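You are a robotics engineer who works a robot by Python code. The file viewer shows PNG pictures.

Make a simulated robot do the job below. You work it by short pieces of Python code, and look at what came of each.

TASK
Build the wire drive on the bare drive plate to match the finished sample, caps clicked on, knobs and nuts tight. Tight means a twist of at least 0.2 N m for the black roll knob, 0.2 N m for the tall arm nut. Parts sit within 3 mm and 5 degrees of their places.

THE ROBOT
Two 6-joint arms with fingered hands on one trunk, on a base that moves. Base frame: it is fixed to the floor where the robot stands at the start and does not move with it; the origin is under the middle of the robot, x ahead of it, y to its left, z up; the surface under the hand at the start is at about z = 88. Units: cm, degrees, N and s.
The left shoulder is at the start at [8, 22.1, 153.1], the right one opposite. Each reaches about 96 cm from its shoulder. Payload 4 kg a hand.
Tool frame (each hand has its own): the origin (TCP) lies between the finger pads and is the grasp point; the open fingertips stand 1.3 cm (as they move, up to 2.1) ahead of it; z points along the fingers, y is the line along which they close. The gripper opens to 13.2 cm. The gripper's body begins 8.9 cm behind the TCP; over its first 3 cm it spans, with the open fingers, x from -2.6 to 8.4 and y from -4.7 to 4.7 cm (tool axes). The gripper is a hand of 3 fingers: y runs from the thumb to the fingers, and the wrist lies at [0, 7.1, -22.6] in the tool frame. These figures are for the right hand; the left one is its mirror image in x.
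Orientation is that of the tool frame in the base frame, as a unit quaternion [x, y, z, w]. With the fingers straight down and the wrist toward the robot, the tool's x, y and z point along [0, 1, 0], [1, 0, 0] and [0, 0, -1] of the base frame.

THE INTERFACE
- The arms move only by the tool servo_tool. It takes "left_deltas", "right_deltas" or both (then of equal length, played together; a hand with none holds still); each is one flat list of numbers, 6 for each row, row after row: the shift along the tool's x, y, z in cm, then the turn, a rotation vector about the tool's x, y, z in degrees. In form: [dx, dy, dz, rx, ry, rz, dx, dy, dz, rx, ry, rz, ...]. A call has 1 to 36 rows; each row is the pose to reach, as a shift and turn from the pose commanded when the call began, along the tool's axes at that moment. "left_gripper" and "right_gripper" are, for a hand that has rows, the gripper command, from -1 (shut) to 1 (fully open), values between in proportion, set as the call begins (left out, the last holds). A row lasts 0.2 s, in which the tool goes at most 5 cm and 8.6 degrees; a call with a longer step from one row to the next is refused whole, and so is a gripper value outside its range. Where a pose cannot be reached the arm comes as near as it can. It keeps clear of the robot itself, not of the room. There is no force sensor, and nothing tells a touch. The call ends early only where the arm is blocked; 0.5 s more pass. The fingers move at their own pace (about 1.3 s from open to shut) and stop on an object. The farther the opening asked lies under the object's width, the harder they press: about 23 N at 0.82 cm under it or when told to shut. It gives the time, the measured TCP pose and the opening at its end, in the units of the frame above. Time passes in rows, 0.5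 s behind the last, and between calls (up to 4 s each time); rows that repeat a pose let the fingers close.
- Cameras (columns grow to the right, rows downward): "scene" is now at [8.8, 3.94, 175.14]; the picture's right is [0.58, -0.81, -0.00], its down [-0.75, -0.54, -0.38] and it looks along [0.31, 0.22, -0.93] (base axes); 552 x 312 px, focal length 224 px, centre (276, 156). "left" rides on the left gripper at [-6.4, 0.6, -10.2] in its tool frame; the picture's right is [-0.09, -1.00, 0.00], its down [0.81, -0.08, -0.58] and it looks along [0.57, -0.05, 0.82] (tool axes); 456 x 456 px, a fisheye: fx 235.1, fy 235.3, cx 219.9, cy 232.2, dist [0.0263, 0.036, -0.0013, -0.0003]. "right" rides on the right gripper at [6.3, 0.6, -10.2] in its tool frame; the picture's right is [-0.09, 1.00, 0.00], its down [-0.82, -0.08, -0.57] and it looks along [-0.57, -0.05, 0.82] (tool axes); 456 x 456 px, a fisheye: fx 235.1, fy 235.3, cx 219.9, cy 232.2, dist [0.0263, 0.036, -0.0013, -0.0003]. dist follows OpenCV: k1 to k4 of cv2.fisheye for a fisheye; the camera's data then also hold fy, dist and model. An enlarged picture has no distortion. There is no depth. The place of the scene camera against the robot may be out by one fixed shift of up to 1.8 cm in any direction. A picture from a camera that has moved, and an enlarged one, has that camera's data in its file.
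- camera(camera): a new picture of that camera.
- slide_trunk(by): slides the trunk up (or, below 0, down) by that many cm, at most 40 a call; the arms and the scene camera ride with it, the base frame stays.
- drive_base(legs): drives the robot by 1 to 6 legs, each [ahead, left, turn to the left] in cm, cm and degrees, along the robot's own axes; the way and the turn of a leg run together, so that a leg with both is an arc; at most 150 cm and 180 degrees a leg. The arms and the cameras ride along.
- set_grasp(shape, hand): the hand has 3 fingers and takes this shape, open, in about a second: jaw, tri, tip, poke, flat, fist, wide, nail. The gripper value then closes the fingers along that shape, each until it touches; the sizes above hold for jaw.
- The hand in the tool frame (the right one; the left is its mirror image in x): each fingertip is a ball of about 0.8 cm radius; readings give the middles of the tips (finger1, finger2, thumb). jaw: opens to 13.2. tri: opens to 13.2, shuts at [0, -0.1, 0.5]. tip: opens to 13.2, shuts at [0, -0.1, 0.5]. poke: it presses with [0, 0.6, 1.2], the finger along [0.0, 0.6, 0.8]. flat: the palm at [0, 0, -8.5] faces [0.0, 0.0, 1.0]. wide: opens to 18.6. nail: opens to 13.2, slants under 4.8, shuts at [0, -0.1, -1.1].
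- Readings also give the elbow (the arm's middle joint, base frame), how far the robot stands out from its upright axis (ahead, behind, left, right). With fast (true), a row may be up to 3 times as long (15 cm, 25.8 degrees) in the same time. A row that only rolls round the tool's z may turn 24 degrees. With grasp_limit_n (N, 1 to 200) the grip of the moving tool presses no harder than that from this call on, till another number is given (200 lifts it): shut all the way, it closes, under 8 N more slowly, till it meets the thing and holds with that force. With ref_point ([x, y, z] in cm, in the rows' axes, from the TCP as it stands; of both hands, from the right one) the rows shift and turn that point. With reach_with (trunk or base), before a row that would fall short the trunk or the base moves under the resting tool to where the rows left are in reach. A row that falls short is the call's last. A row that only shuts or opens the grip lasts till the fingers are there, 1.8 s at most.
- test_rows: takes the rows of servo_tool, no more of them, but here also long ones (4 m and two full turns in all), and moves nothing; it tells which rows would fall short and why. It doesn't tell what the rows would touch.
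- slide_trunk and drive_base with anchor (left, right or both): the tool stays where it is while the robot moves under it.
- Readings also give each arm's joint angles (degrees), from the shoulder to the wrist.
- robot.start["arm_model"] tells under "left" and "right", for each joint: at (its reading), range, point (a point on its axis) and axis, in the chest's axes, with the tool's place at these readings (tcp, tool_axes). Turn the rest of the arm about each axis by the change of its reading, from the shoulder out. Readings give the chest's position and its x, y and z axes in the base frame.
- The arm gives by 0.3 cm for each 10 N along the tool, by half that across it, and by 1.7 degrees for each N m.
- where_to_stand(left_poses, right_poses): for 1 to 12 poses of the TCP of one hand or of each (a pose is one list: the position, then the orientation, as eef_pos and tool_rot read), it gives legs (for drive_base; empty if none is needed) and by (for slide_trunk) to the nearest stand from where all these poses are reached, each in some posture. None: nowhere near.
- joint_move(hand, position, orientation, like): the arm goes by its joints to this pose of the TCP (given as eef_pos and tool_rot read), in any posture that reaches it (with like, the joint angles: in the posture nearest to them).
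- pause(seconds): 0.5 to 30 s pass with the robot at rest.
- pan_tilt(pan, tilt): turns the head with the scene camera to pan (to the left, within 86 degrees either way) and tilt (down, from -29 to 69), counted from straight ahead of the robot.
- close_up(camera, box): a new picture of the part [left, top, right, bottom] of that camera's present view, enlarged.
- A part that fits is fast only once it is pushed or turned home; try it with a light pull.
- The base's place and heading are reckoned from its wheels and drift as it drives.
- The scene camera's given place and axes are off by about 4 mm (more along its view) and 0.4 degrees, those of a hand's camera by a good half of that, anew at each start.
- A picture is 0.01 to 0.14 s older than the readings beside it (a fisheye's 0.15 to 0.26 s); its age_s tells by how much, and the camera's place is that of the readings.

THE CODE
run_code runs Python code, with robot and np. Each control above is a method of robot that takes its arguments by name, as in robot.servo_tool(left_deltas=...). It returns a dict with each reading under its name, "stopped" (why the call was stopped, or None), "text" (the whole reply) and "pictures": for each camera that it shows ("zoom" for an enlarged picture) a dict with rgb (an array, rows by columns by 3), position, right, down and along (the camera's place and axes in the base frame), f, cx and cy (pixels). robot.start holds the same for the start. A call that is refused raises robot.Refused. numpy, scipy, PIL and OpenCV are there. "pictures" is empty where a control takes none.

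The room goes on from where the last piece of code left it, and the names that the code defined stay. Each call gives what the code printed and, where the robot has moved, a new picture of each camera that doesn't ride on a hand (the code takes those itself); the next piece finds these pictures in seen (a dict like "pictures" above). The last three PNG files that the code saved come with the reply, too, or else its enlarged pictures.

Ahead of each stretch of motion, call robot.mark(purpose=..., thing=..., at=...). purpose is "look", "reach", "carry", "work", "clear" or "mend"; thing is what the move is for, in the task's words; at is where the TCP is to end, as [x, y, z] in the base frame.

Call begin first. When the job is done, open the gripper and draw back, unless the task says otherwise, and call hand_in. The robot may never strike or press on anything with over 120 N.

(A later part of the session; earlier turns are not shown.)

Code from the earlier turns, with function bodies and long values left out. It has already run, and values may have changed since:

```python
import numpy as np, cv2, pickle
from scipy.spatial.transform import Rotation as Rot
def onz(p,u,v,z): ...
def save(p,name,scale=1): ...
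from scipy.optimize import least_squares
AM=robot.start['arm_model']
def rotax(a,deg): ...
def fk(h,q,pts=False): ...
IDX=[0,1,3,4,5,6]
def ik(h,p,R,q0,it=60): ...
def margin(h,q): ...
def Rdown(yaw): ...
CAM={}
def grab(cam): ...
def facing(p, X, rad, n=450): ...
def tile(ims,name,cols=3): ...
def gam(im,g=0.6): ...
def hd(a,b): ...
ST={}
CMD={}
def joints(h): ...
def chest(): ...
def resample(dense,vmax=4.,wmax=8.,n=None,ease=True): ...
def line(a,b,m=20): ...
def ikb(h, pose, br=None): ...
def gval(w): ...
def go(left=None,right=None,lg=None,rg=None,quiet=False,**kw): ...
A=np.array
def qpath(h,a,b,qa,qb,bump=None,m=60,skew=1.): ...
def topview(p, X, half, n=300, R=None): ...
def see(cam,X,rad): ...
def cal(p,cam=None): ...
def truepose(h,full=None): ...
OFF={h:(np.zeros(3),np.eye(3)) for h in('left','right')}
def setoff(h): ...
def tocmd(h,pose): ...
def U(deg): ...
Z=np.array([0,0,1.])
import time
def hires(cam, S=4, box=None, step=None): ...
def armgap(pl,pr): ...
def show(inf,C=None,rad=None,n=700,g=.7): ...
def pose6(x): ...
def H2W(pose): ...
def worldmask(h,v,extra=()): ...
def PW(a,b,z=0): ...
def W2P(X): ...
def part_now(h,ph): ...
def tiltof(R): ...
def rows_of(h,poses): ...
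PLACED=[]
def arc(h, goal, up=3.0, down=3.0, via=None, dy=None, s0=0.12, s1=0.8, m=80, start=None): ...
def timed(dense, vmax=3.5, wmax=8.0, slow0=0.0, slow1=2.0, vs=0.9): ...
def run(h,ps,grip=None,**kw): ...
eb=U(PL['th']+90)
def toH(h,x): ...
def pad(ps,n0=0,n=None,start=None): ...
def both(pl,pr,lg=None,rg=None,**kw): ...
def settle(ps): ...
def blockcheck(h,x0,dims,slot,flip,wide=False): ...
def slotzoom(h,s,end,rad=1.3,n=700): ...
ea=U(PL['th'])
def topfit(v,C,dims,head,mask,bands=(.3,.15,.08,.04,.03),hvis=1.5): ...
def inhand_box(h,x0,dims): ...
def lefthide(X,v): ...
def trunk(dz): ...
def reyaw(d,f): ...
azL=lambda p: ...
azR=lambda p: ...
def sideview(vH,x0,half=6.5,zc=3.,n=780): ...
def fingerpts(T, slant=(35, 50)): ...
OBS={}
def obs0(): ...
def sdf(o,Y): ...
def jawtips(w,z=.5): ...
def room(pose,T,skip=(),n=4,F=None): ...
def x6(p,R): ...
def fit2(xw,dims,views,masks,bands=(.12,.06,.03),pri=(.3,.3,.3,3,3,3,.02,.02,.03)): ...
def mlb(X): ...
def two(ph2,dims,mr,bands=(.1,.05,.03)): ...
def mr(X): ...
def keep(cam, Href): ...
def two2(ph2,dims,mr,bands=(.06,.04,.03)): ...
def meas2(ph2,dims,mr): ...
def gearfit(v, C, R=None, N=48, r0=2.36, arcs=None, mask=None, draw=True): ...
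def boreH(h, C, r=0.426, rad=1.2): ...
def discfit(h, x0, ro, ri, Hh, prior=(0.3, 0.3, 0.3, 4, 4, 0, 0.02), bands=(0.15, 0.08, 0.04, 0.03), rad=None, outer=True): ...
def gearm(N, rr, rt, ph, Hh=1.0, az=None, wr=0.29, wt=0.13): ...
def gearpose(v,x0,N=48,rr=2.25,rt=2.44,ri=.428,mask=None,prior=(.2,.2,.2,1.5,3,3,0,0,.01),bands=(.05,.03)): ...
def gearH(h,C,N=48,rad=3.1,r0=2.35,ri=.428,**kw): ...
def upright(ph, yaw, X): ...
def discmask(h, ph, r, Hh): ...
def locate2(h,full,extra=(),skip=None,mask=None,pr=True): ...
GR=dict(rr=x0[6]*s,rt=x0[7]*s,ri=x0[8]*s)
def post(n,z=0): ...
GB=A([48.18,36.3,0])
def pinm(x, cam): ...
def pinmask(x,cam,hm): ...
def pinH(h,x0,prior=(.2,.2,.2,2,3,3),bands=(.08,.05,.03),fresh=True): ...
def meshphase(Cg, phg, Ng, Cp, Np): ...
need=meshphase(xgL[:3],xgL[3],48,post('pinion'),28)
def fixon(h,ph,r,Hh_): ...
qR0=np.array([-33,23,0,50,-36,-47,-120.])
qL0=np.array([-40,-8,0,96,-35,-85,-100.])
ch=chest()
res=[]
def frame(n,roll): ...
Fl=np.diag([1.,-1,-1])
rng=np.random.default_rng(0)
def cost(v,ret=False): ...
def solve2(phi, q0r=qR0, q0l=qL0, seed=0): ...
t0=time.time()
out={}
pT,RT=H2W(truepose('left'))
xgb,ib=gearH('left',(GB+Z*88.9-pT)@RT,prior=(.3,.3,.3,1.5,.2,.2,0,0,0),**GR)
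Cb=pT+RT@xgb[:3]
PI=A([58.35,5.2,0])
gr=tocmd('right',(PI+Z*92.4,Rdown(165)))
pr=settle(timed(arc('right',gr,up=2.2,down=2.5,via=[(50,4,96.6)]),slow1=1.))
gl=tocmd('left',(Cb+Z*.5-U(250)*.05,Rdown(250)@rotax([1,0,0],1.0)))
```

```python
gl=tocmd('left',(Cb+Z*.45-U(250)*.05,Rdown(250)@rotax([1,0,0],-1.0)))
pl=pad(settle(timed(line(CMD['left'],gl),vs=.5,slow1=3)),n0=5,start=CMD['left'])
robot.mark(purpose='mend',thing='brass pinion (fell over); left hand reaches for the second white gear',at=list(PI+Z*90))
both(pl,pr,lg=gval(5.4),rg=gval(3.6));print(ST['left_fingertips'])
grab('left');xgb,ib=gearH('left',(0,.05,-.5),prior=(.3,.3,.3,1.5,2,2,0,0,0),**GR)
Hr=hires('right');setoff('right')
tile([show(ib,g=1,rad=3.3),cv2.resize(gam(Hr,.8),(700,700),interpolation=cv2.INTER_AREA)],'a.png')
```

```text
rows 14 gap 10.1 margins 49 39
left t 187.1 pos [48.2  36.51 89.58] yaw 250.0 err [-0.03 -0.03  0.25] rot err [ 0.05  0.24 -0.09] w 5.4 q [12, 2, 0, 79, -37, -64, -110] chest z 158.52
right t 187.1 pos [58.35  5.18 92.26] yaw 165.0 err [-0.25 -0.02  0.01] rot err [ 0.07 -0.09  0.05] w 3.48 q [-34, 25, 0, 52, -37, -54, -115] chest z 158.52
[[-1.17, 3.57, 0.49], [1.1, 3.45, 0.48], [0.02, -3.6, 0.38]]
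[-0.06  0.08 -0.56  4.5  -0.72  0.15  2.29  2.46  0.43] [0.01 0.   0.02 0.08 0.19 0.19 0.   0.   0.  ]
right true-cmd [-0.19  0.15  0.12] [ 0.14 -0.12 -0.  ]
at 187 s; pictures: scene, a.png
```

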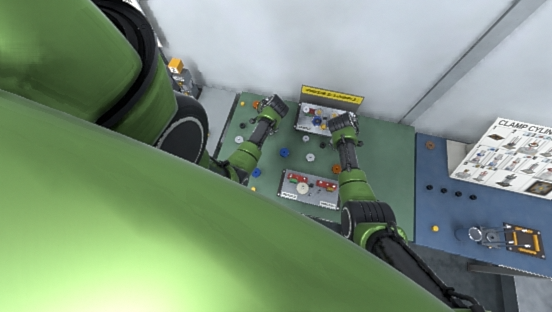

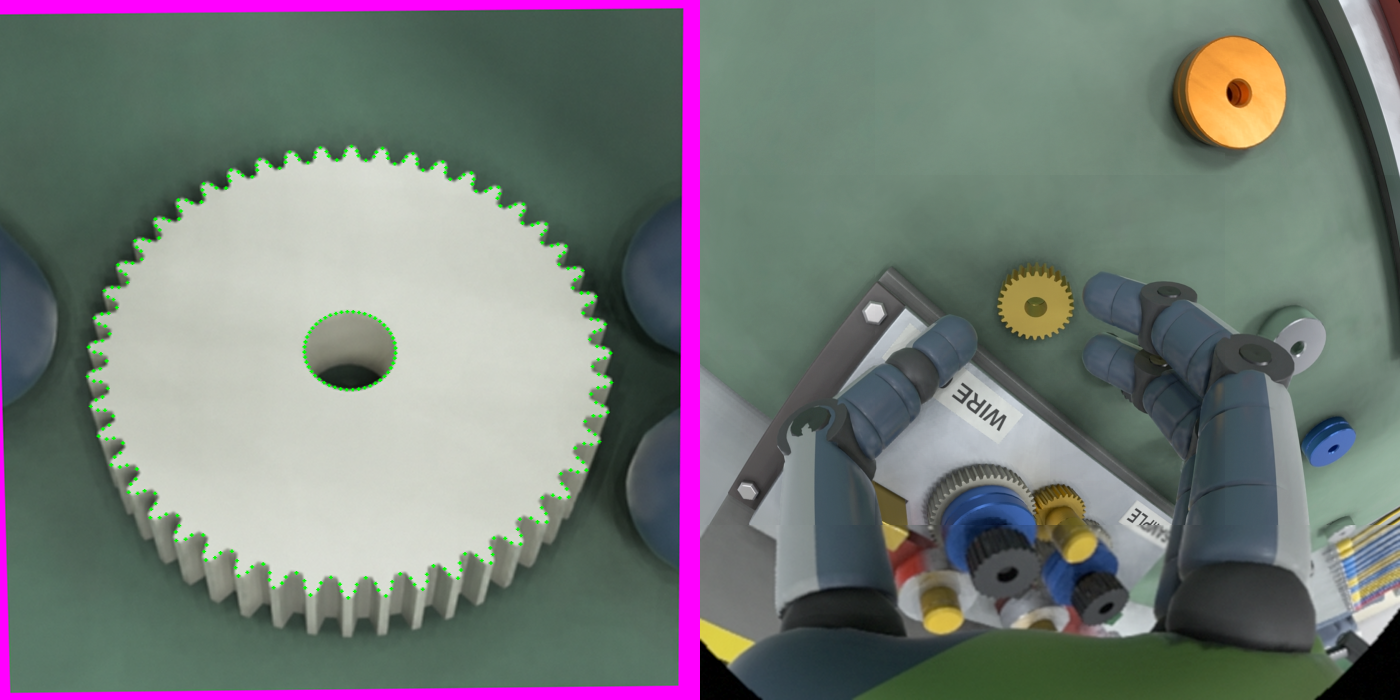

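```python
robot.mark(purpose='reach',thing='second white gear',at=list(CMD['left'][0]))
g=CMD['left'];go(left=[g]*6,lg=-1,grasp_limit_n=6);print(ST['left_fingertips'])
grab('left');xgb,ib0=gearH('left',xgb[:3],**GR)
robot.mark(purpose='carry',thing='second white gear',at=list(PW(3.3,-2.02,2.7)))
p,R=CMD['left'];run('left',[(p+Z*z,R) for z in(.25,.6,1.,1.2,1.2)])
grab('left');xgb,ib=gearH('left',xgb[:3],**GR)
tile([show(ib0,g=1,rad=3.1),show(ib,g=1,rad=3.1)],'a.png')
```

```text
left t 188.8 pos [48.19 36.51 89.58] yaw 250.0 err [-0.04 -0.03  0.25] rot err [-0.07  0.26 -0.09] w 3.95 q [12, 2, 0, 79, -37, -64, -110] chest z 158.52
[[-1.18, 2.78, 0.46], [1.21, 2.87, 0.48], [0.06, -2.81, 0.38]]
[-0.06  0.05 -0.56  4.39 -0.79  0.13  2.29  2.46  0.43] [0.01 0.   0.02 0.08 0.24 0.23 0.   0.   0.  ]
left t 190.0 pos [48.23 36.61 90.68] yaw 250.0 err [0.   0.07 0.15] rot err [-0.07  0.26 -0.09] w 3.95 q [12, 2, 0, 82, -36, -65, -112] chest z 158.52
   rows 5 tips [[-1.18, 2.78, 0.46], [1.21, 2.87, 0.48], [0.06, -2.81, 0.38]]
[-0.06  0.06 -0.57  4.37 -1.06  0.2   2.29  2.46  0.43] [0.01 0.   0.02 0.08 0.24 0.24 0.   0.   0.  ]
at 190 s; pictures: scene, a.png
```

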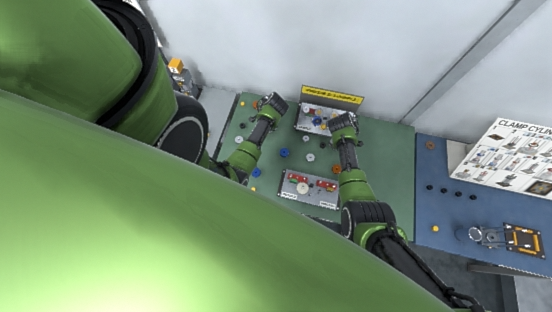

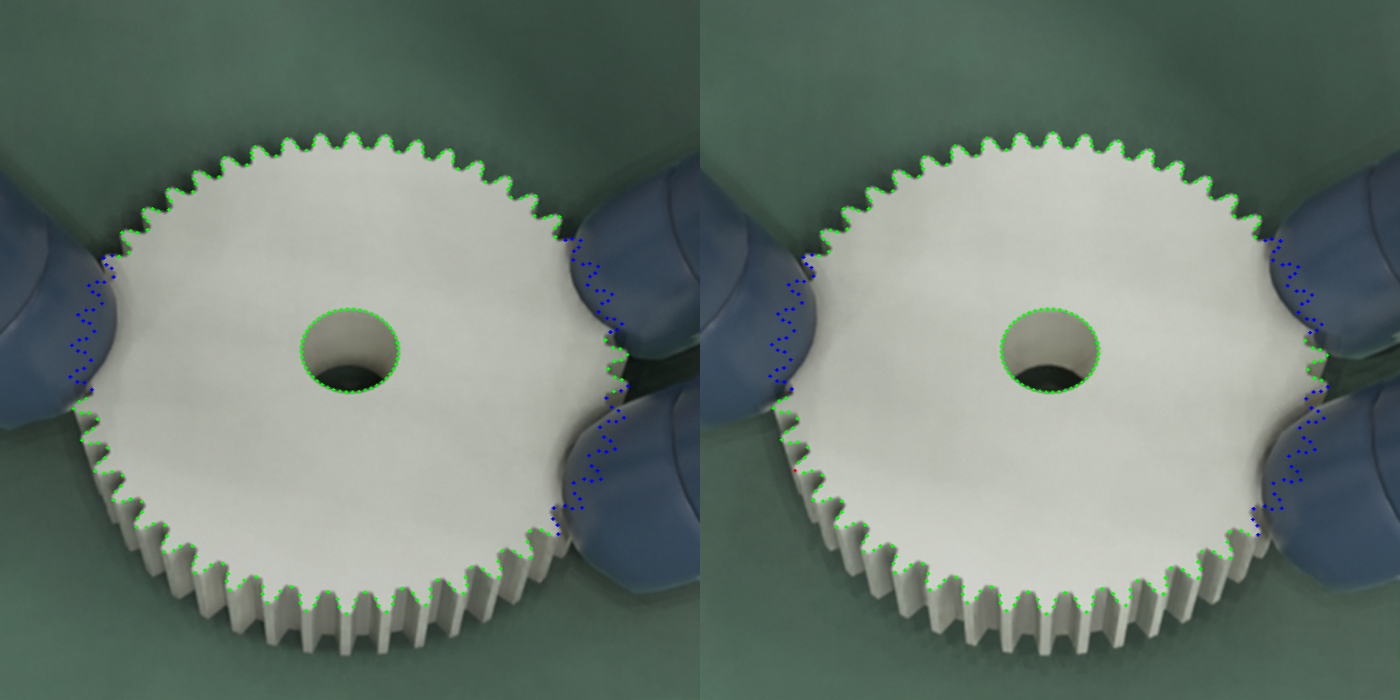

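```python
phG=pose6(xgb[:6]);needR=meshphase(post('pinion'),need,28,post('rollR'),48);print(needR)
for k in range(17,22):
    yw=needR+90-xgb[3]+7.5*k;g=upright(phG,yw,post('rollR')*[1,1,0]+Z*(90.6+1.2))
    print(round(yw,1),room(g,ST['left_fingertips'],n=2),room(g,jawtips(4.9),n=2),ikb('left',g).round(),armgap(g,CMD['right']))
```

```text
2.6082254291691243
215.7 [(-0.3, 'apinR'), (0.21, 'armR')] [(-0.24, 'apinR'), (0.18, 'armR')] [-49.  -7.   0.  95. -39. -85. -93.] (np.float64(-4.6), 3, 1)
223.2 [(0.16, 'apinR'), (0.21, 'armR')] [(0.18, 'armR'), (0.26, 'apinR')] [-49.  -6.   0.  93. -39. -90. -87.] (np.float64(-5.1), 3, 1)
230.7 [(0.22, 'armR'), (0.38, 'black')] [(0.18, 'black'), (0.29, 'armR')] [-49.  -5.   0.  92. -38. -94. -81.] (np.float64(-5.6), 3, 1)
238.2 [(0.06, 'black'), (0.4, 'armR')] [(-0.25, 'black'), (0.6, 'armR')] [-49.  -3.   0.  91. -37. -99. -75.] (np.float64(-5.9), 3, 1)
245.7 [(-0.18, 'black'), (0.74, 'armR')] [(-0.6, 'black'), (0.82, 'armR')] [ -48.   -2.    0.   89.  -36. -103.  -70.] (np.float64(-6.1), 3, 1)
at 190 s; pictures: none, as the robot has not moved
```

```python
grab('right');setoff('right');pT,RT=H2W(truepose('right'))
PR=dict(N=28,rad=2.2,r0=1.38,rr=1.30,rt=1.475,ri=.43)
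xq,iq=gearH('right',(PI+Z*89.9-pT)@RT,prior=(.3,.3,.3,2,.2,.2,0,0,.02),**PR);Cp=pT+RT@xq[:3];print(Cp)
g=tocmd('right',(Cp+Z*.08-U(165)*.14,Rdown(165)))
robot.mark(purpose='mend',thing='brass pinion',at=list(g[0]))
ps=settle(timed(line(CMD['right'],g),vs=.6,slow1=3));run('right',ps)
grab('right');xq,iq2=gearH('right',(0,.14,-.08),prior=(.3,.3,.3,2,.2,.2,0,0,.02),**PR)
tile([show(iq,g=.9,rad=2.2),show(iq2,g=.9,rad=2.2)],'a.png')
```

```text
right true-cmd [-0.19  0.15  0.12] [ 0.12 -0.12  0.01]
[ 0.03  0.18 -2.4   6.    0.01 -0.02  1.3   1.48  0.44] [0.02 0.   0.03 0.12 0.18 0.18 0.   0.   0.  ]
[58.25  5.44 89.97]
right t 191.7 pos [58.19  5.23 90.25] yaw 164.9 err [-0.39 -0.02  0.32] rot err [ 0.04 -0.76 -0.11] w 3.37 q [-34, 27, 0, 45, -40, -50, -111] chest z 158.56
   rows 6 tips [[1.25, 2.59, 0.47], [-1.22, 2.53, 0.56], [0.02, -2.57, 0.45]]
[ 0.1   0.03 -0.22  6.07  0.07 -0.03  1.3   1.48  0.44] [0.02 0.   0.03 0.13 0.18 0.18 0.   0.   0.  ]
at 192 s; pictures: scene, a.png
```

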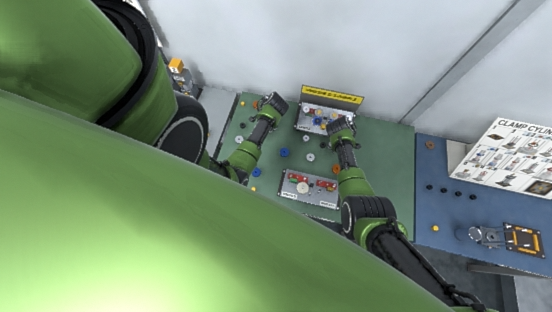

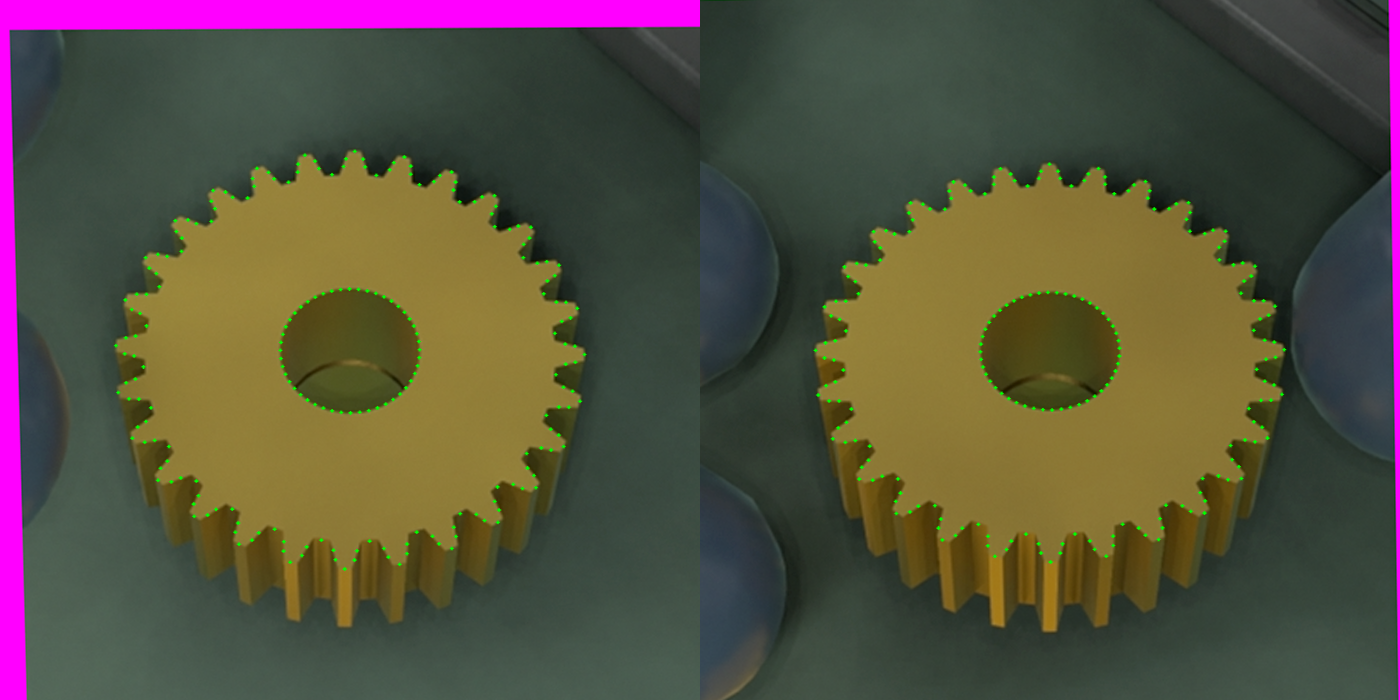

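```python
Hr=hires('right',box=[0,114,456,456]);grab('scene');vs=see('scene',A([60,5,94]),12)
grab('left');vl=see('left',A([59,5,94]),10)
tile([cv2.resize(gam(Hr,.7),(900,900),interpolation=cv2.INTER_AREA),gam(facing(vl,A([59,5,94]),10,900),.7)],'a.png',2);save(gam(vs,.8),'b.png',2)
```

```text
at 192 s; pictures: a.png, b.png
```

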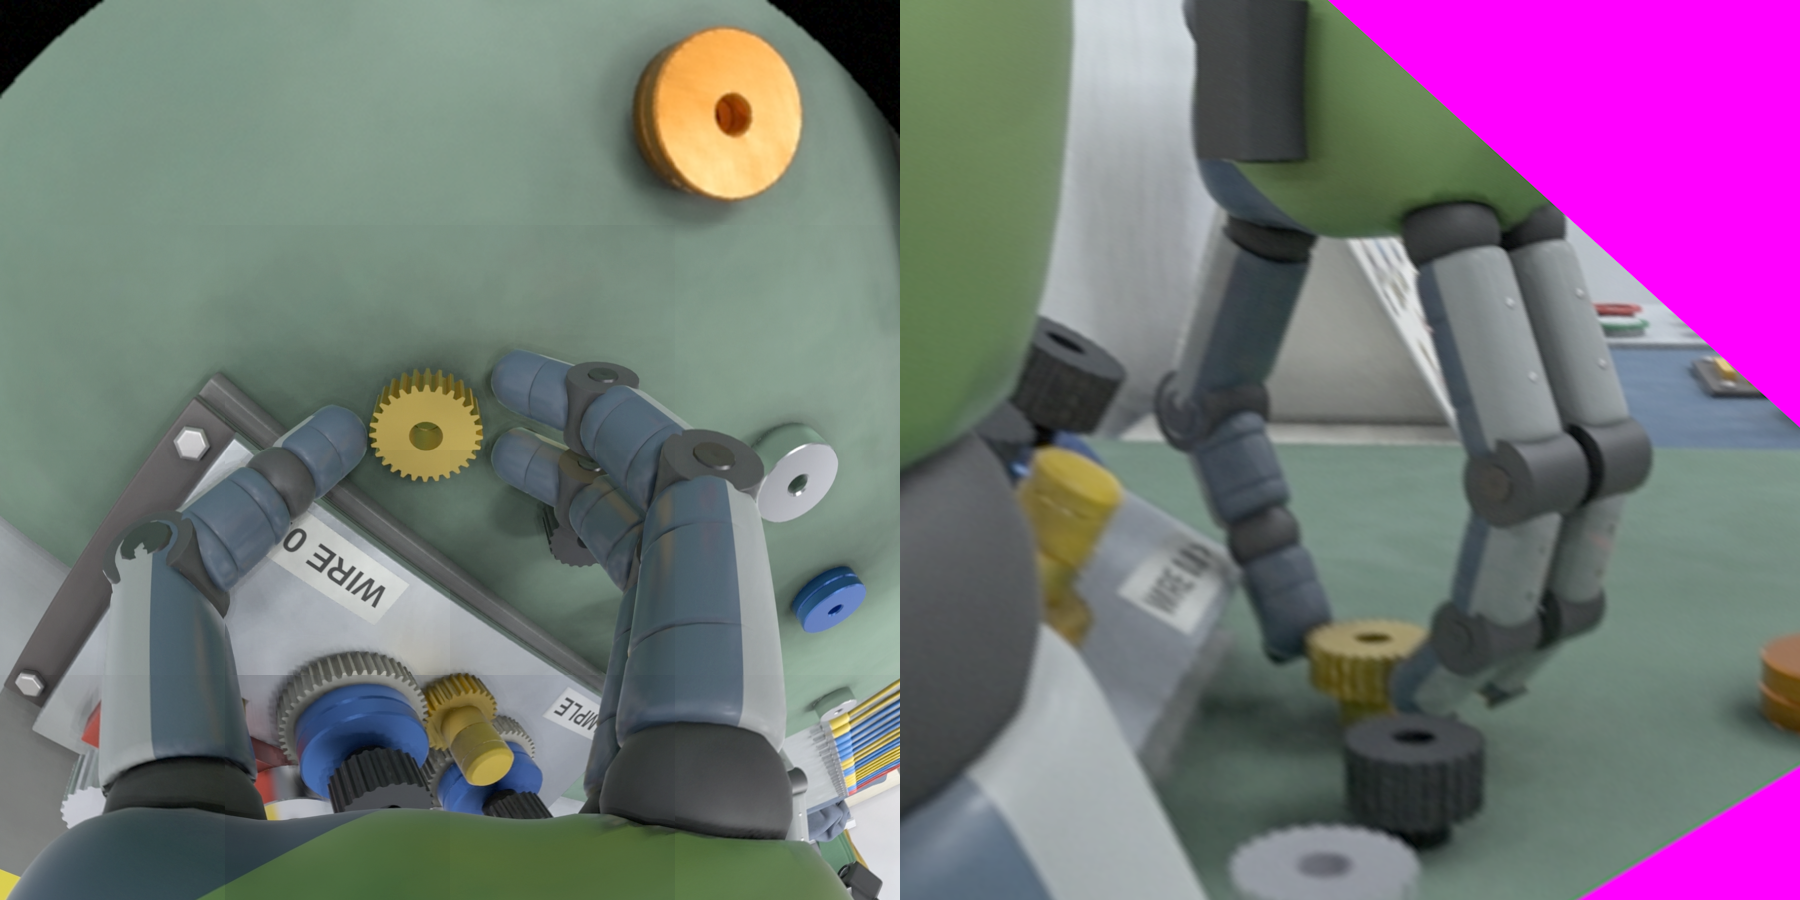

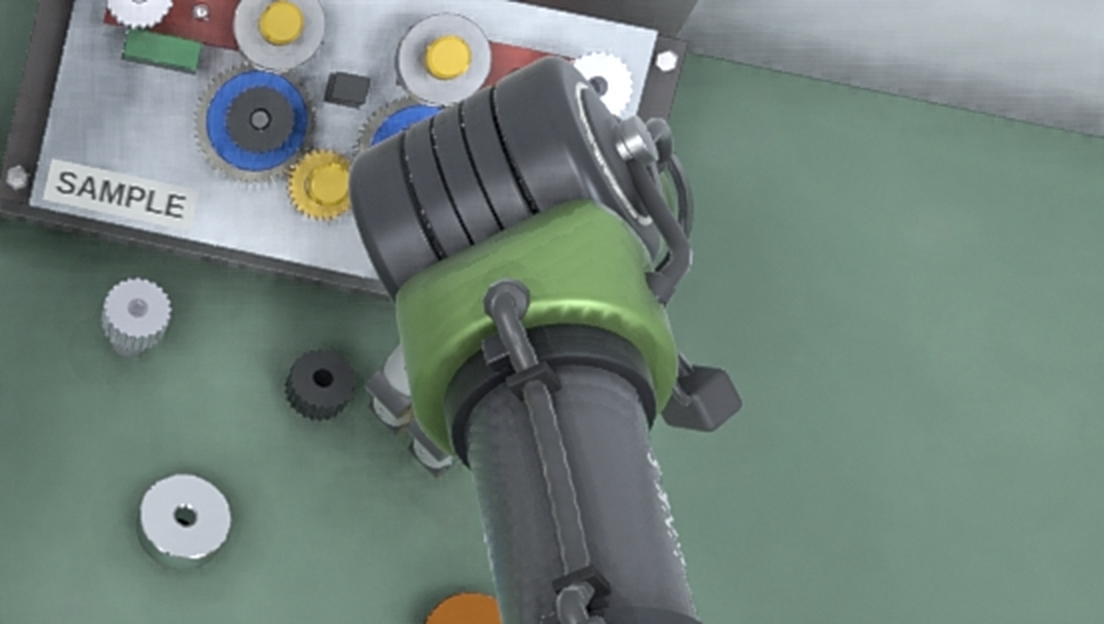

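```python
g=CMD['right'];go(right=[g]*5,rg=-1,grasp_limit_n=12);print(ST['right_fingertips'],ST['left_fingertips'])
grab('right');xq,iq2=gearH('right',xq[:3],prior=(.3,.3,.3,2,3,3,0,0,.02),**PR)
grab('left');xgb,ib=gearH('left',xgb[:3],**GR)
tile([show(iq2,g=.9,rad=2.2),show(ib,g=1,rad=3.1)],'a.png')
```

```text
right t 193.3 pos [58.36  5.24 90.06] yaw 165.1 err [-0.22 -0.01  0.13] rot err [ 0.12 -0.12  0.14] w 1.9 q [-34, 28, 0, 44, -39, -50, -111] chest z 158.55
[[1.18, 1.83, 0.49], [-1.24, 1.73, 0.46], [-0.03, -1.65, 0.39]] [[-1.18, 2.78, 0.46], [1.21, 2.87, 0.48], [0.06, -2.81, 0.38]]
[ 0.01  0.24 -0.07  6.06 -0.84 -0.42  1.3   1.48  0.44] [0.03 0.   0.05 0.19 0.55 0.53 0.   0.   0.  ]
[-0.06  0.06 -0.57  4.37 -1.06  0.21  2.29  2.46  0.43] [0.01 0.   0.02 0.08 0.24 0.23 0.   0.   0.  ]
at 193 s; pictures: scene, a.png
```

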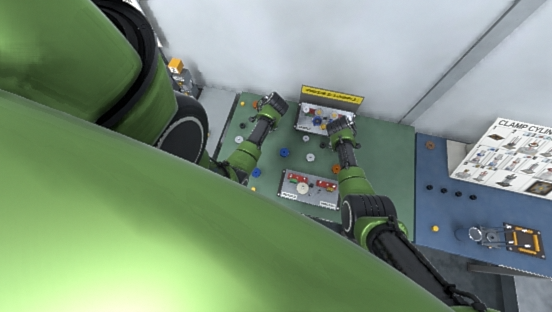

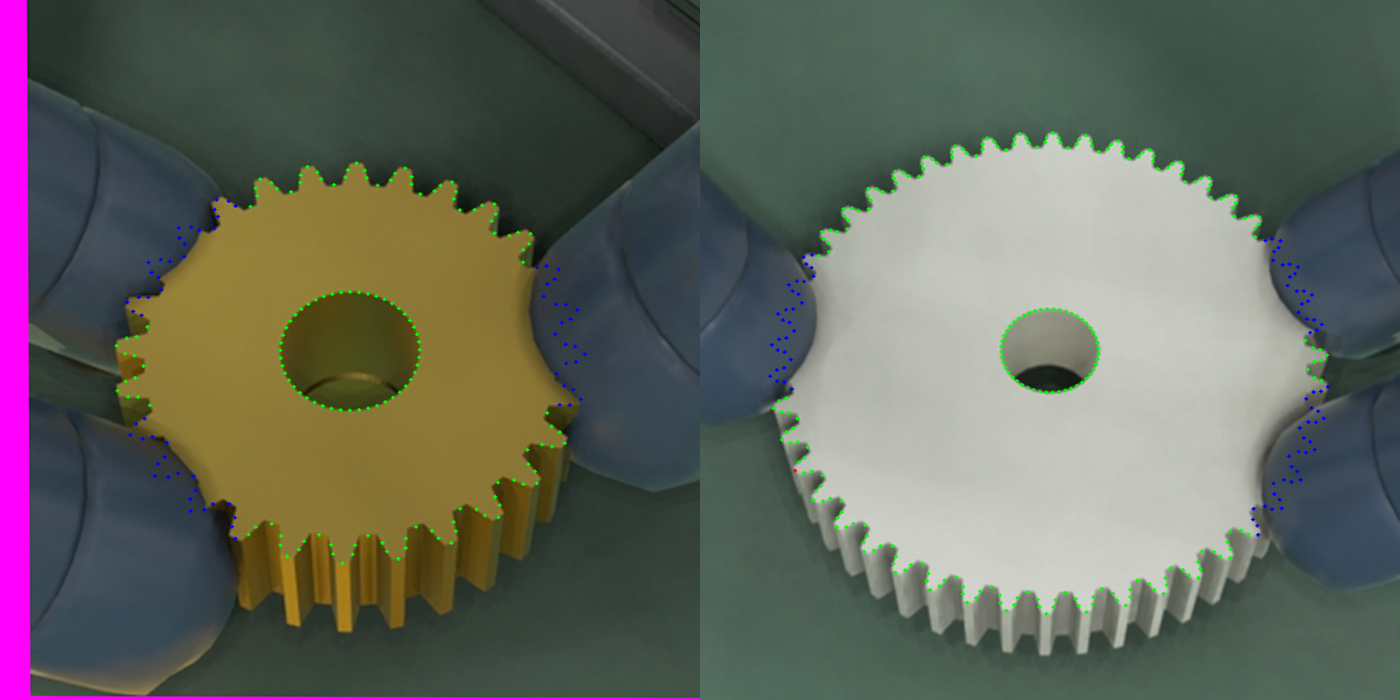

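```python
pR,RR=truepose('right');T=pR+np.array(ST['right_fingertips'])@RR.T
grab('left');vl=see('left',T.mean(0),3.2)
ims=[gam(facing(vl,T.mean(0),3.2,900),.6)]
tile(ims,'a.png')
for phi,k in((0,1),(52,2),(-52,0),(180,1)):
    L=out[phi];U_=[];last=-9
    for l in L:
        if l[0]-last>=1: U_.append(l);last=l[0]
    c,e,qr,ql=U_[k];a=fk('right',qr);b=fk('left',ql);a=(a[0]+ch,a[1]);b=(b[0]+ch,b[1])
    pr_=resample(qpath('right',CMD['right'],a,joints('right'),qr),n=12,ease=False);pl_=resample(qpath('left',CMD['left'],b,joints('left'),ql),n=12,ease=False)
    r=robot.test_rows(left_deltas=rows_of('left',pl_),right_deltas=rows_of('right',pr_));print(phi,qr.round(),ql.round(),r['text'][:500])
```

```text
0 [  -4.   11.    0.   64.   60.  -78. -109.] [   8.    4.    0.   85.   43.  -86. -100.] every row is in reach
left fingertips at the last pose, as now bent (base frame): [[48.8, 5.3, 108.9], [51.2, 5.4, 109.3], [50.8, 6.3, 103.5]]
right fingertips at the last pose, as now bent (base frame): [[48.8, 4.1, 107.7], [51.2, 4.3, 108.0], [50.5, 4.6, 104.5]]
52 [  -9.    7.    0.   76.   54.  -67. -125.] [ 14.   4.   0.  76.  54. -98. -86.] every row is in reach
left fingertips at the last pose, as now bent (base frame): [[48.0, 8.4, 109.0], [50.2, 8.8, 108.2], [47.5, 7.9, 103.2]]
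right fingertips at the last pose, as now bent (base frame): [[46.4, 6.6, 106.9], [48.4, 7.1, 108.1], [49.3, 6.9, 104.6]]
-52 [   6.   35.    0.   26.   45. -107. -125.] [-23. -16.   0. 108.   6. -42. -66.] every row is in reach
left fingertips at the last pose, as now bent (base frame): [[45.3, -7.3, 109.7], [47.0, -6.8, 111.3], [49.1, -4.3, 106.4]]
right fingertips at the last pose, as now bent (base frame): [[47.4, -7.7, 110.1], [49.5, -6.5, 109.6], [47.7, -6.8, 106.5]]
180 [ -13.   -6.    0.   68.  -36.   74. -127.] [   6.   27.    0.   42.   42. -107. -117.] every row is in reach
left fingertips at the last pose, as now bent (base frame): [[47.1, 6.7, 108.9], [49.3, 5.7, 108.4], [47.0, 6.3, 103.1]]
right fingertips at the last pose, as now bent (base frame): [[47.5, 4.5, 104.0], [45.4, 5.6, 104.6], [47.1, 4.9, 107.7]]
at 193 s; pictures: scene, a.png
```

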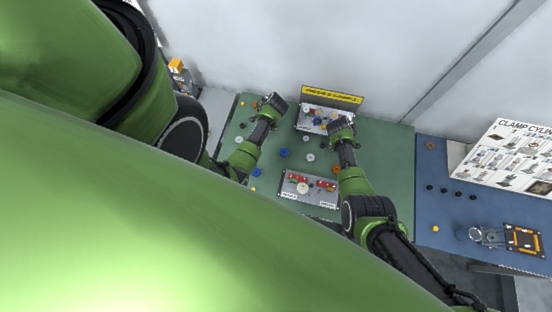

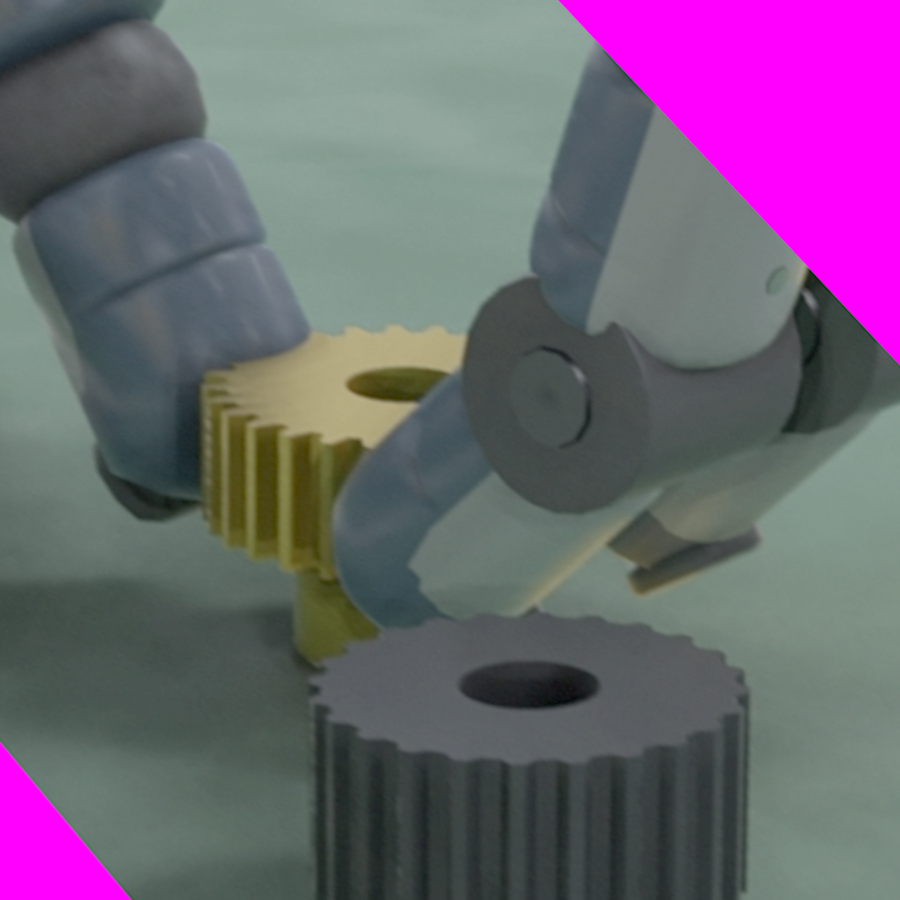

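```python
SP=A([53,-11,0]);c0=CMD['right']
gr=(A([SP[0],SP[1],c0[0][2]+.1]),Rdown(165))
pr=settle(timed(arc('right',gr,up=2.,down=2.,via=[(55.5,0,92.6)]),vmax=3.,slow0=.5,slow1=1.,vs=.7))
ywG=needR+90-xgb[3]+7.5*19;OFF['left']=(A([.05,.05,.33]),np.eye(3))
gl=tocmd('left',upright(phG,ywG,post('rollR',1+.45)))
pl=settle(timed(arc('left',gl,up=1.5,down=1.0,via=[(45,27,96.7)]),vmax=2.6,wmax=6.5,slow0=.5,slow1=1.,vs=.8))
n=max(len(pl),len(pr));print(len(pl),len(pr),[armgap(a,b)[0] for a,b in zip(pad(pl,n=n),pad(pr,n=n))],min(room(q,ST['left_fingertips'])[0] for q in pl))
grab('scene');vs=see('scene',SP+Z*88,12);im,topx,tow=topview(vs,SP+Z*88,14,600);save(gam(im,.8),'b.png')
```

```text
21 13 [np.float64(13.8), np.float64(13.4), np.float64(13.2), np.float64(13.5), np.float64(14.1), np.float64(14.9), np.float64(15.5), np.float64(15.5), np.float64(14.9), np.float64(13.3), np.float64(11.9), np.float64(10.3), np.float64(8.5), np.float64(6.6), np.float64(4.8), np.float64(3.2), np.float64(1.9), np.float64(1.2), np.float64(0.9), np.float64(0.8), np.float64(0.8)] (1.19, 'rollR')
at 193 s; pictures: b.png
```

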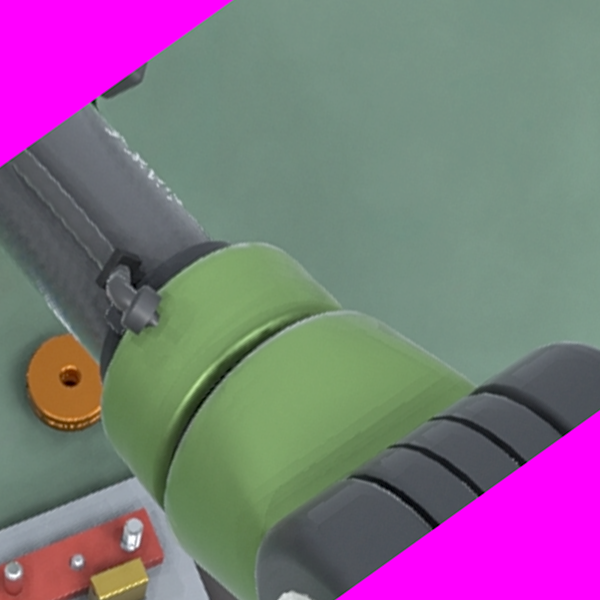

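```python
vs=cal(CAM['scene'],'scene')
for u,v_ in((415,130),(414,240),(360,203),(395,160)): print(onz(vs,u,v_,87.9))
for SPy in(-15,-18,-21):
    g=(A([55,SPy,90]),Rdown(165));print(SPy,armgap(gl,g),armgap((gl[0]-Z*3.3,gl[1]),(g[0]+Z*5,g[1])),ikb('right',g).round())
vs=see('scene',A([55,-19,88]),12);im,topx,tow=topview(vs,A([55,-19,88]),14,600);save(gam(im,.8),'b.png')
```

```text
[ 87.43 -20.47  87.9 ]
[ 41.39 -39.12  87.9 ]
[ 41.96 -15.44  87.9 ]
[ 67.96 -19.18  87.9 ]
-15 (np.float64(3.5), 3, 2) (np.float64(3.3), 3, 2) [ -13.    6.    0.   75.  -24.  -48. -142.]
-18 (np.float64(5.3), 3, 2) (np.float64(5.1), 3, 2) [  -8.    5.    0.   77.  -21.  -46. -147.]
-21 (np.float64(6.8), 3, 1) (np.float64(6.9), 3, 1) [  -4.    5.    0.   77.  -17.  -45. -153.]
at 193 s; pictures: b.png
```

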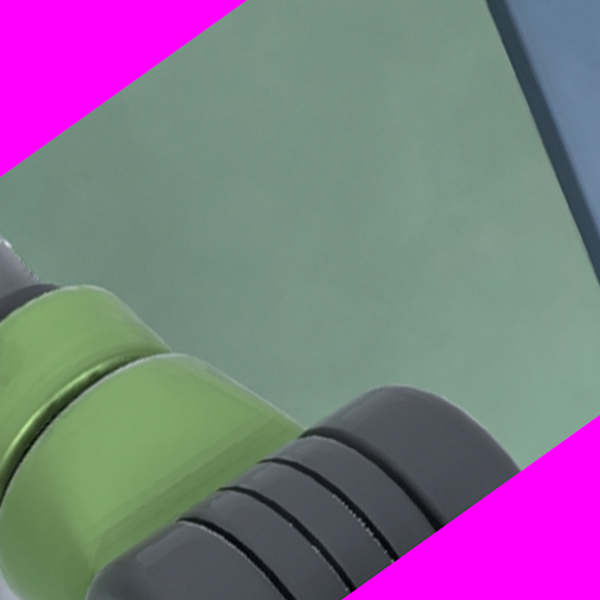

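```python
SP=A([55,-18,0]);gr=(A([SP[0],SP[1],c0[0][2]-.02]),Rdown(165))
pr=settle(timed(arc('right',gr,up=2.,down=2.,via=[(56.5,0,92.8)]),vmax=3.,slow0=.5,slow1=1.,vs=.6))
robot.mark(purpose='carry',thing='second white gear (right hand moves the fallen pinion to a free spot)',at=list(gl[0]))
both(pl,pr);print(ST['left_fingertips'],ST['right_fingertips'])
def gearcheck(h,x0,name):
    Hh=hires(h);x1,i1=gearH(h,x0[:3],**GR);ph1=pose6(x1[:6])
    il=locate2(h,Hh,mask=discmask(h,ph1,2.6,1.));setoff(h)
    p,R=part_now(h,ph1);print('gear bottom',W2P(p-R[:,2])-W2P(post(name)),'tilt',tiltof(R),'phase',hd(p,p+R[:,0])%7.5)
    tile([show(il,g=.8),show(i1,g=1)],'a.png',2);return x1,ph1
xgb,phG=gearcheck('left',xgb,'rollR')
grab('right');xq,iq2=gearH('right',xq[:3],prior=(.3,.3,.3,2,3,3,0,0,.02),**PR)
```

```text
rows 21 gap 5.3 margins 16 24
left t 198.5 pos [35.12  0.97 95.36] yaw 230.9 err [ 0.02 -0.07  0.05] rot err [0.14 0.35 0.11] w 3.94 q [-49, -5, 0, 97, -39, -98, -84] chest z 158.46
right t 198.5 pos [ 54.84 -18.1   89.98] yaw 165.0 err [-0.16 -0.1   0.07] rot err [-0.11 -0.23  0.05] w 1.9 q [-8, 5, 0, 77, -21, -46, -147] chest z 158.46
[[-1.19, 2.67, 0.46], [1.21, 2.87, 0.48], [0.06, -2.81, 0.38]] [[1.18, 1.83, 0.49], [-1.24, 1.73, 0.46], [-0.03, -1.65, 0.39]]
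[-0.07  0.06 -0.59  4.29 -0.93  0.16  2.29  2.46  0.43] [0.01 0.   0.02 0.08 0.26 0.23 0.   0.   0.  ]
left cam err [-0.12 -0.26  0.04  0.07 -0.01  0.02] sd [0.02 0.01 0.01] n 251 244 inl 0.94 scores [224, 224, 106, 91, 76, 52]
left true-cmd [-0.04 -0.17  0.2 ] [0.16 0.3  0.05]
gear bottom [ 0.17 -0.17  0.3 ] tilt [0.09 0.42] phase 2.5708220252400054
[-0.    0.24 -0.04  6.1  -0.83 -0.31  1.3   1.48  0.44] [0.03 0.   0.05 0.19 0.55 0.52 0.   0.   0.  ]
at 199 s; pictures: scene, a.png
```

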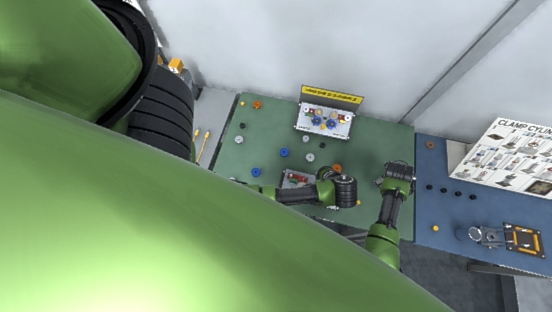

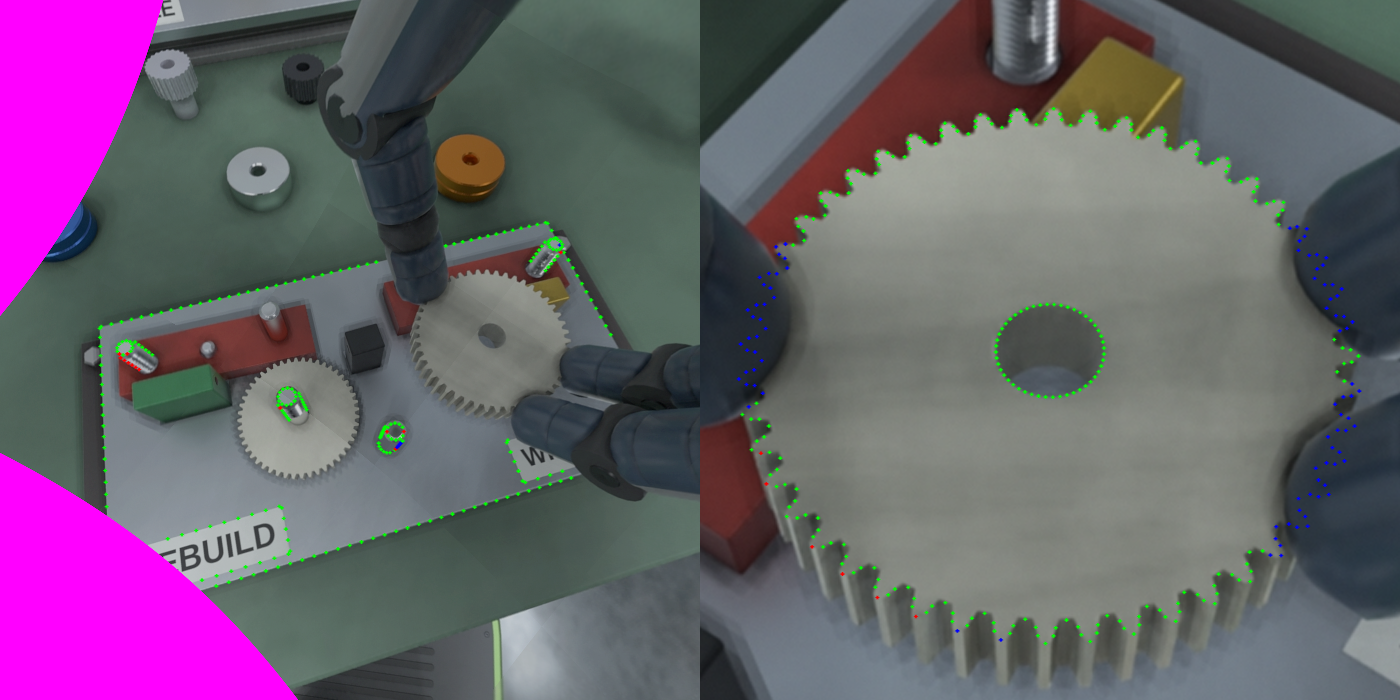

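```python
g1=tocmd('left',upright(phG,ywG,post('rollR',1+.18)))
p,R=CMD['right'];pr=[(p,R),(p,R),(p+Z*.2,R),(p+Z*1.2,R),(p+Z*2.4,R),(p+Z*2.8,R),(p+Z*2.8,R)]
both(resample(line(CMD['left'],g1),n=3),pr,rg=gval(3.4))
xgb,phG=gearcheck('left',xgb,'rollR')
```

```text
rows 7 gap 5.3 margins 17 23
left t 200.6 pos [35.24  1.2  95.26] yaw 231.0 err [ 0.06 -0.07  0.07] rot err [0.15 0.18 0.27] w 3.94 q [-49, -5, 0, 97, -39, -97, -83] chest z 158.46
right t 200.6 pos [ 54.75 -18.24  92.87] yaw 165.0 err [-0.25 -0.24  0.16] rot err [-0.11 -0.23  0.05] w 3.32 q [-8, 4, 0, 83, -20, -50, -149] chest z 158.46
[-0.07  0.05 -0.58  4.29 -0.93  0.21  2.29  2.46  0.43] [0.01 0.   0.02 0.08 0.26 0.24 0.   0.   0.  ]
left cam err [-0.05  0.    0.05  0.12  0.02 -0.01] sd [0.02 0.01 0.01] n 247 246 inl 0.95 scores [226, 226, 226, 226, 226, 226]
left true-cmd [0.02 0.   0.13] [0.13 0.07 0.11]
gear bottom [-0.13  0.13  0.12] tilt [-0.07 -0.27] phase 2.586747847413335
at 201 s; pictures: scene, a.png
```

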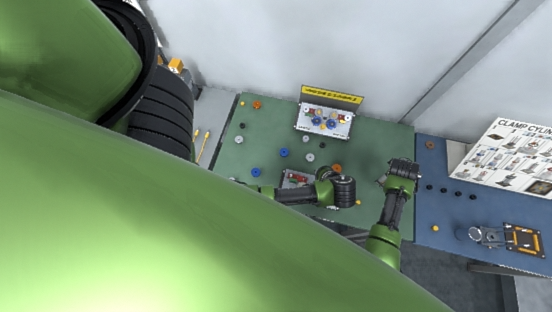

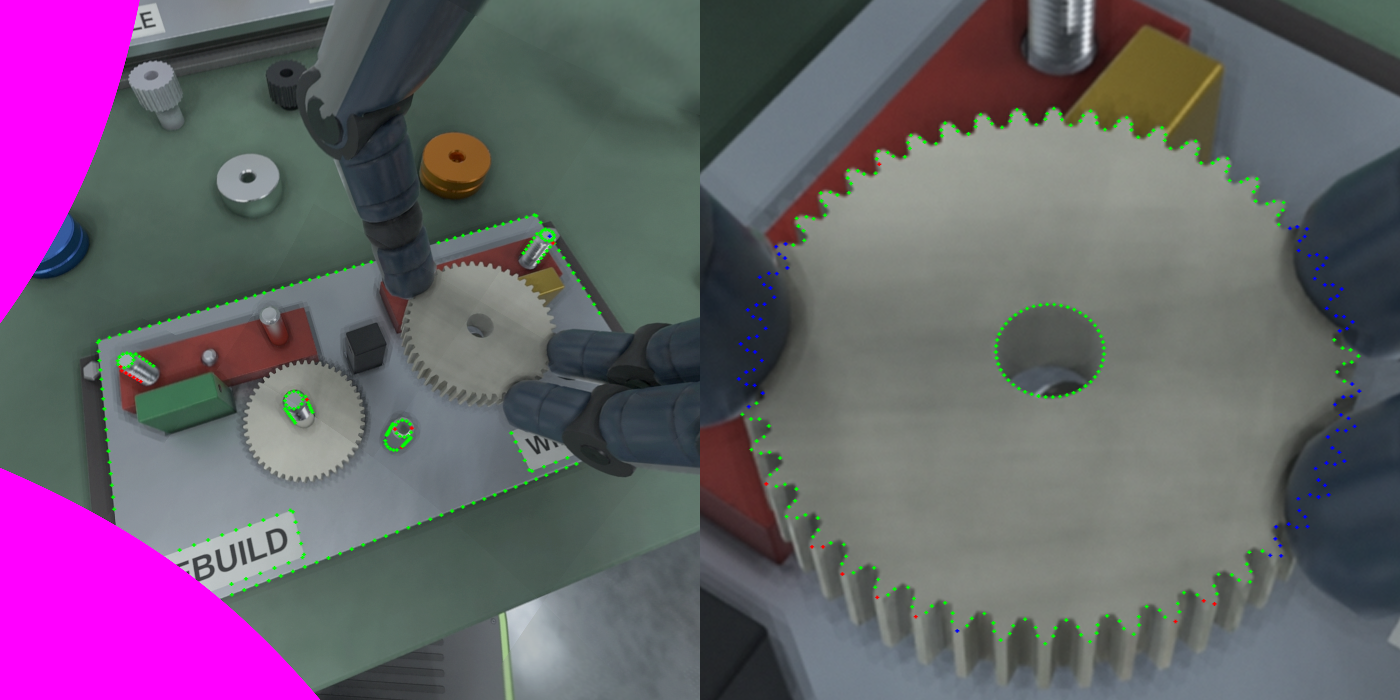

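```python
p,R=CMD['left'];p=p+ea*.11-eb*.11
run('left',[(p-Z*d,R) for d in(0,0,.15,.35,.55,.75,.8,.8)])
xgb,phG=gearcheck('left',xgb,'rollR')
```

```text
left t 202.3 pos [35.11  1.11 94.47] yaw 231.0 err [-0.01 -0.01  0.08] rot err [0.15 0.18 0.27] w 3.94 q [-49, -5, 0, 95, -39, -96, -82] chest z 158.46
   rows 8 tips [[-1.19, 2.67, 0.46], [1.21, 2.77, 0.62], [0.06, -2.81, 0.38]]
[-0.06  0.05 -0.59  4.31 -0.96 -0.59  2.29  2.46  0.43] [0.01 0.   0.02 0.08 0.25 0.23 0.   0.   0.  ]
left cam err [-0.05 -0.01  0.16  0.1  -0.04 -0.04] sd [0.02 0.01 0.01] n 241 238 inl 0.93 scores [214, 214, 214, 214, 214, 87]
left true-cmd [ 0.05 -0.1   0.27] [0.16 0.06 0.1 ]
gear bottom [ 0.06  0.01 -0.55] tilt [0.49 0.32] phase 2.594812104382868
at 202 s; pictures: scene, a.png
```

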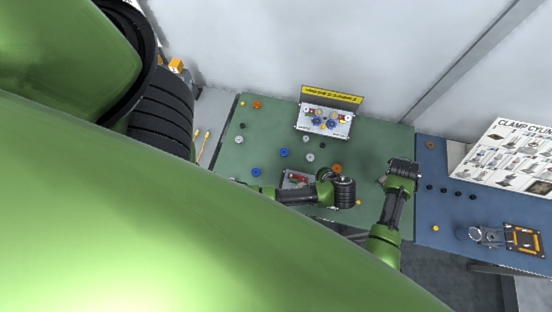

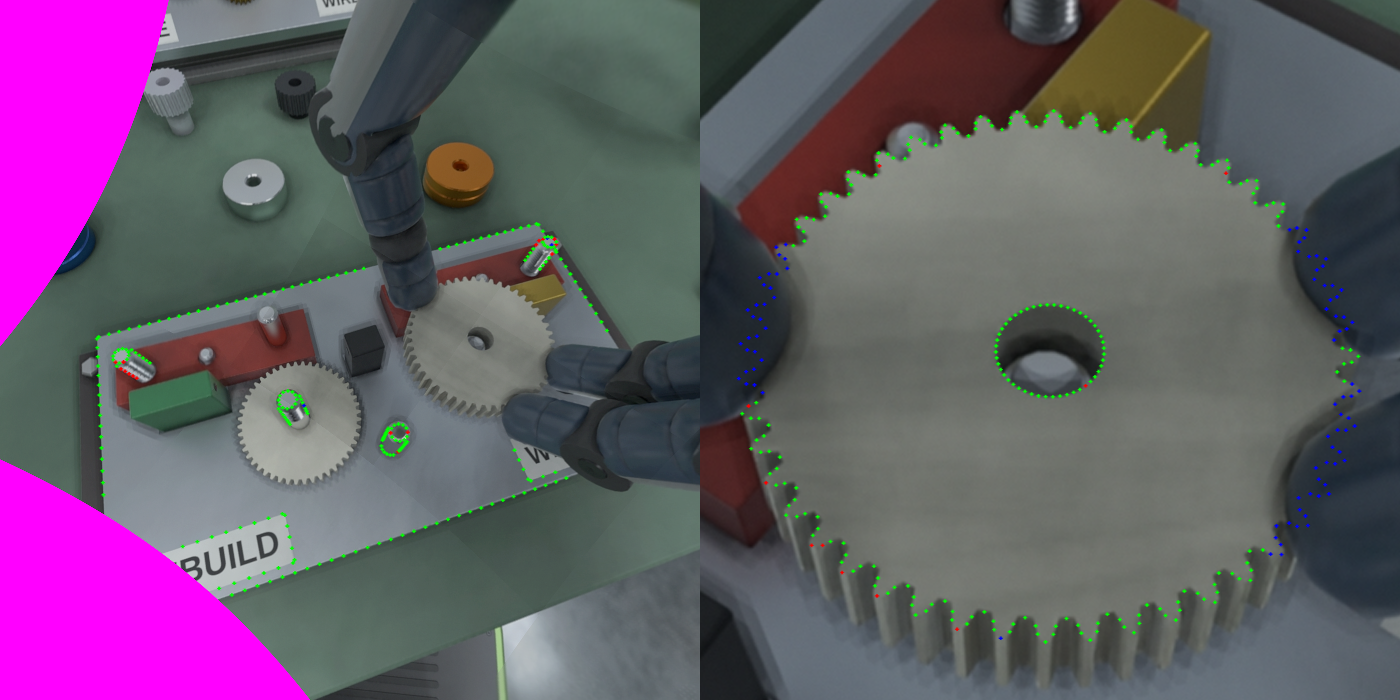

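```python
p,R=CMD['left'];p=p-ea*.03
run('left',[(p-Z*d,R) for d in(.3,.8,1.35,1.85,2.15,2.27)])
robot.mark(purpose='clear',thing='second white gear',at=list(CMD['left'][0]+Z*4))
p,R=CMD['left'];go(left=[(p,R),(p,R),(p+Z*.1,R),(p+Z*.3,R),(p+Z*.3,R)],lg=gval(4.8));print(ST['left_fingertips'])
Hh=hires('left');PLACED.append(((.7,-4.6,-.05),(5.9,.55,1.05)));OBS['gearR']=('c',3.3,-2.02,2.45,0,1.02)
il=locate2('left',Hh);setoff('left');ims=[];XG={}
for n in('rollL','rollR'):
    C=post(n)*[1,1,0]+Z*90.6;v=see('left',C,3.2);hm=worldmask('left',v)
    xg,sd,ig=gearpose(v,np.r_[C,gearfit(v,C,r0=2.37,mask=hm)[0],0,0],mask=hm,bands=(.08,.05,.03),**GR);print(n,W2P(xg[:3]),xg[3:6],'pinion phase',meshphase(xg[:3],xg[3],48,post('pinion'),28));ims.append(show(ig,g=1));XG[n]=xg
tile(ims,'a.png',2)
```

```text
left t 203.9 pos [35.09  1.04 92.12] yaw 231.0 err [-0.02 -0.11  0.  ] rot err [0.15 0.18 0.27] w 3.9 q [-49, -5, 0, 91, -39, -94, -80] chest z 158.46
   rows 6 tips [[-1.19, 2.67, 0.46], [1.21, 2.77, 0.62], [0.06, -2.81, 0.38]]
left t 205.8 pos [35.08  1.05 92.49] yaw 231.0 err [-0.03 -0.1   0.07] rot err [0.11 0.08 0.27] w 4.73 q [-49, -5, 0, 92, -39, -94, -80] chest z 158.46
[[-1.16, 3.2, 0.61], [1.19, 3.25, 0.63], [-0.07, -3.28, 0.34]]
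left cam err [-0.01  0.    0.01  0.15 -0.07  0.03] sd [0.01 0.01 0.01] n 256 255 inl 0.93 scores [227, 227, 227, 227, 115, 113]
left true-cmd [ 0.04 -0.05  0.08] [0.14 0.01 0.13]
rollL [-3.28 -1.99  1.03] [ 4.54  0.18 -0.25] pinion phase 1.0151204665367395
rollR [ 3.29 -2.05  1.04] [ 2.1  -0.04 -0.09] pinion phase 0.5965146958732284
at 206 s; pictures: scene, a.png
```

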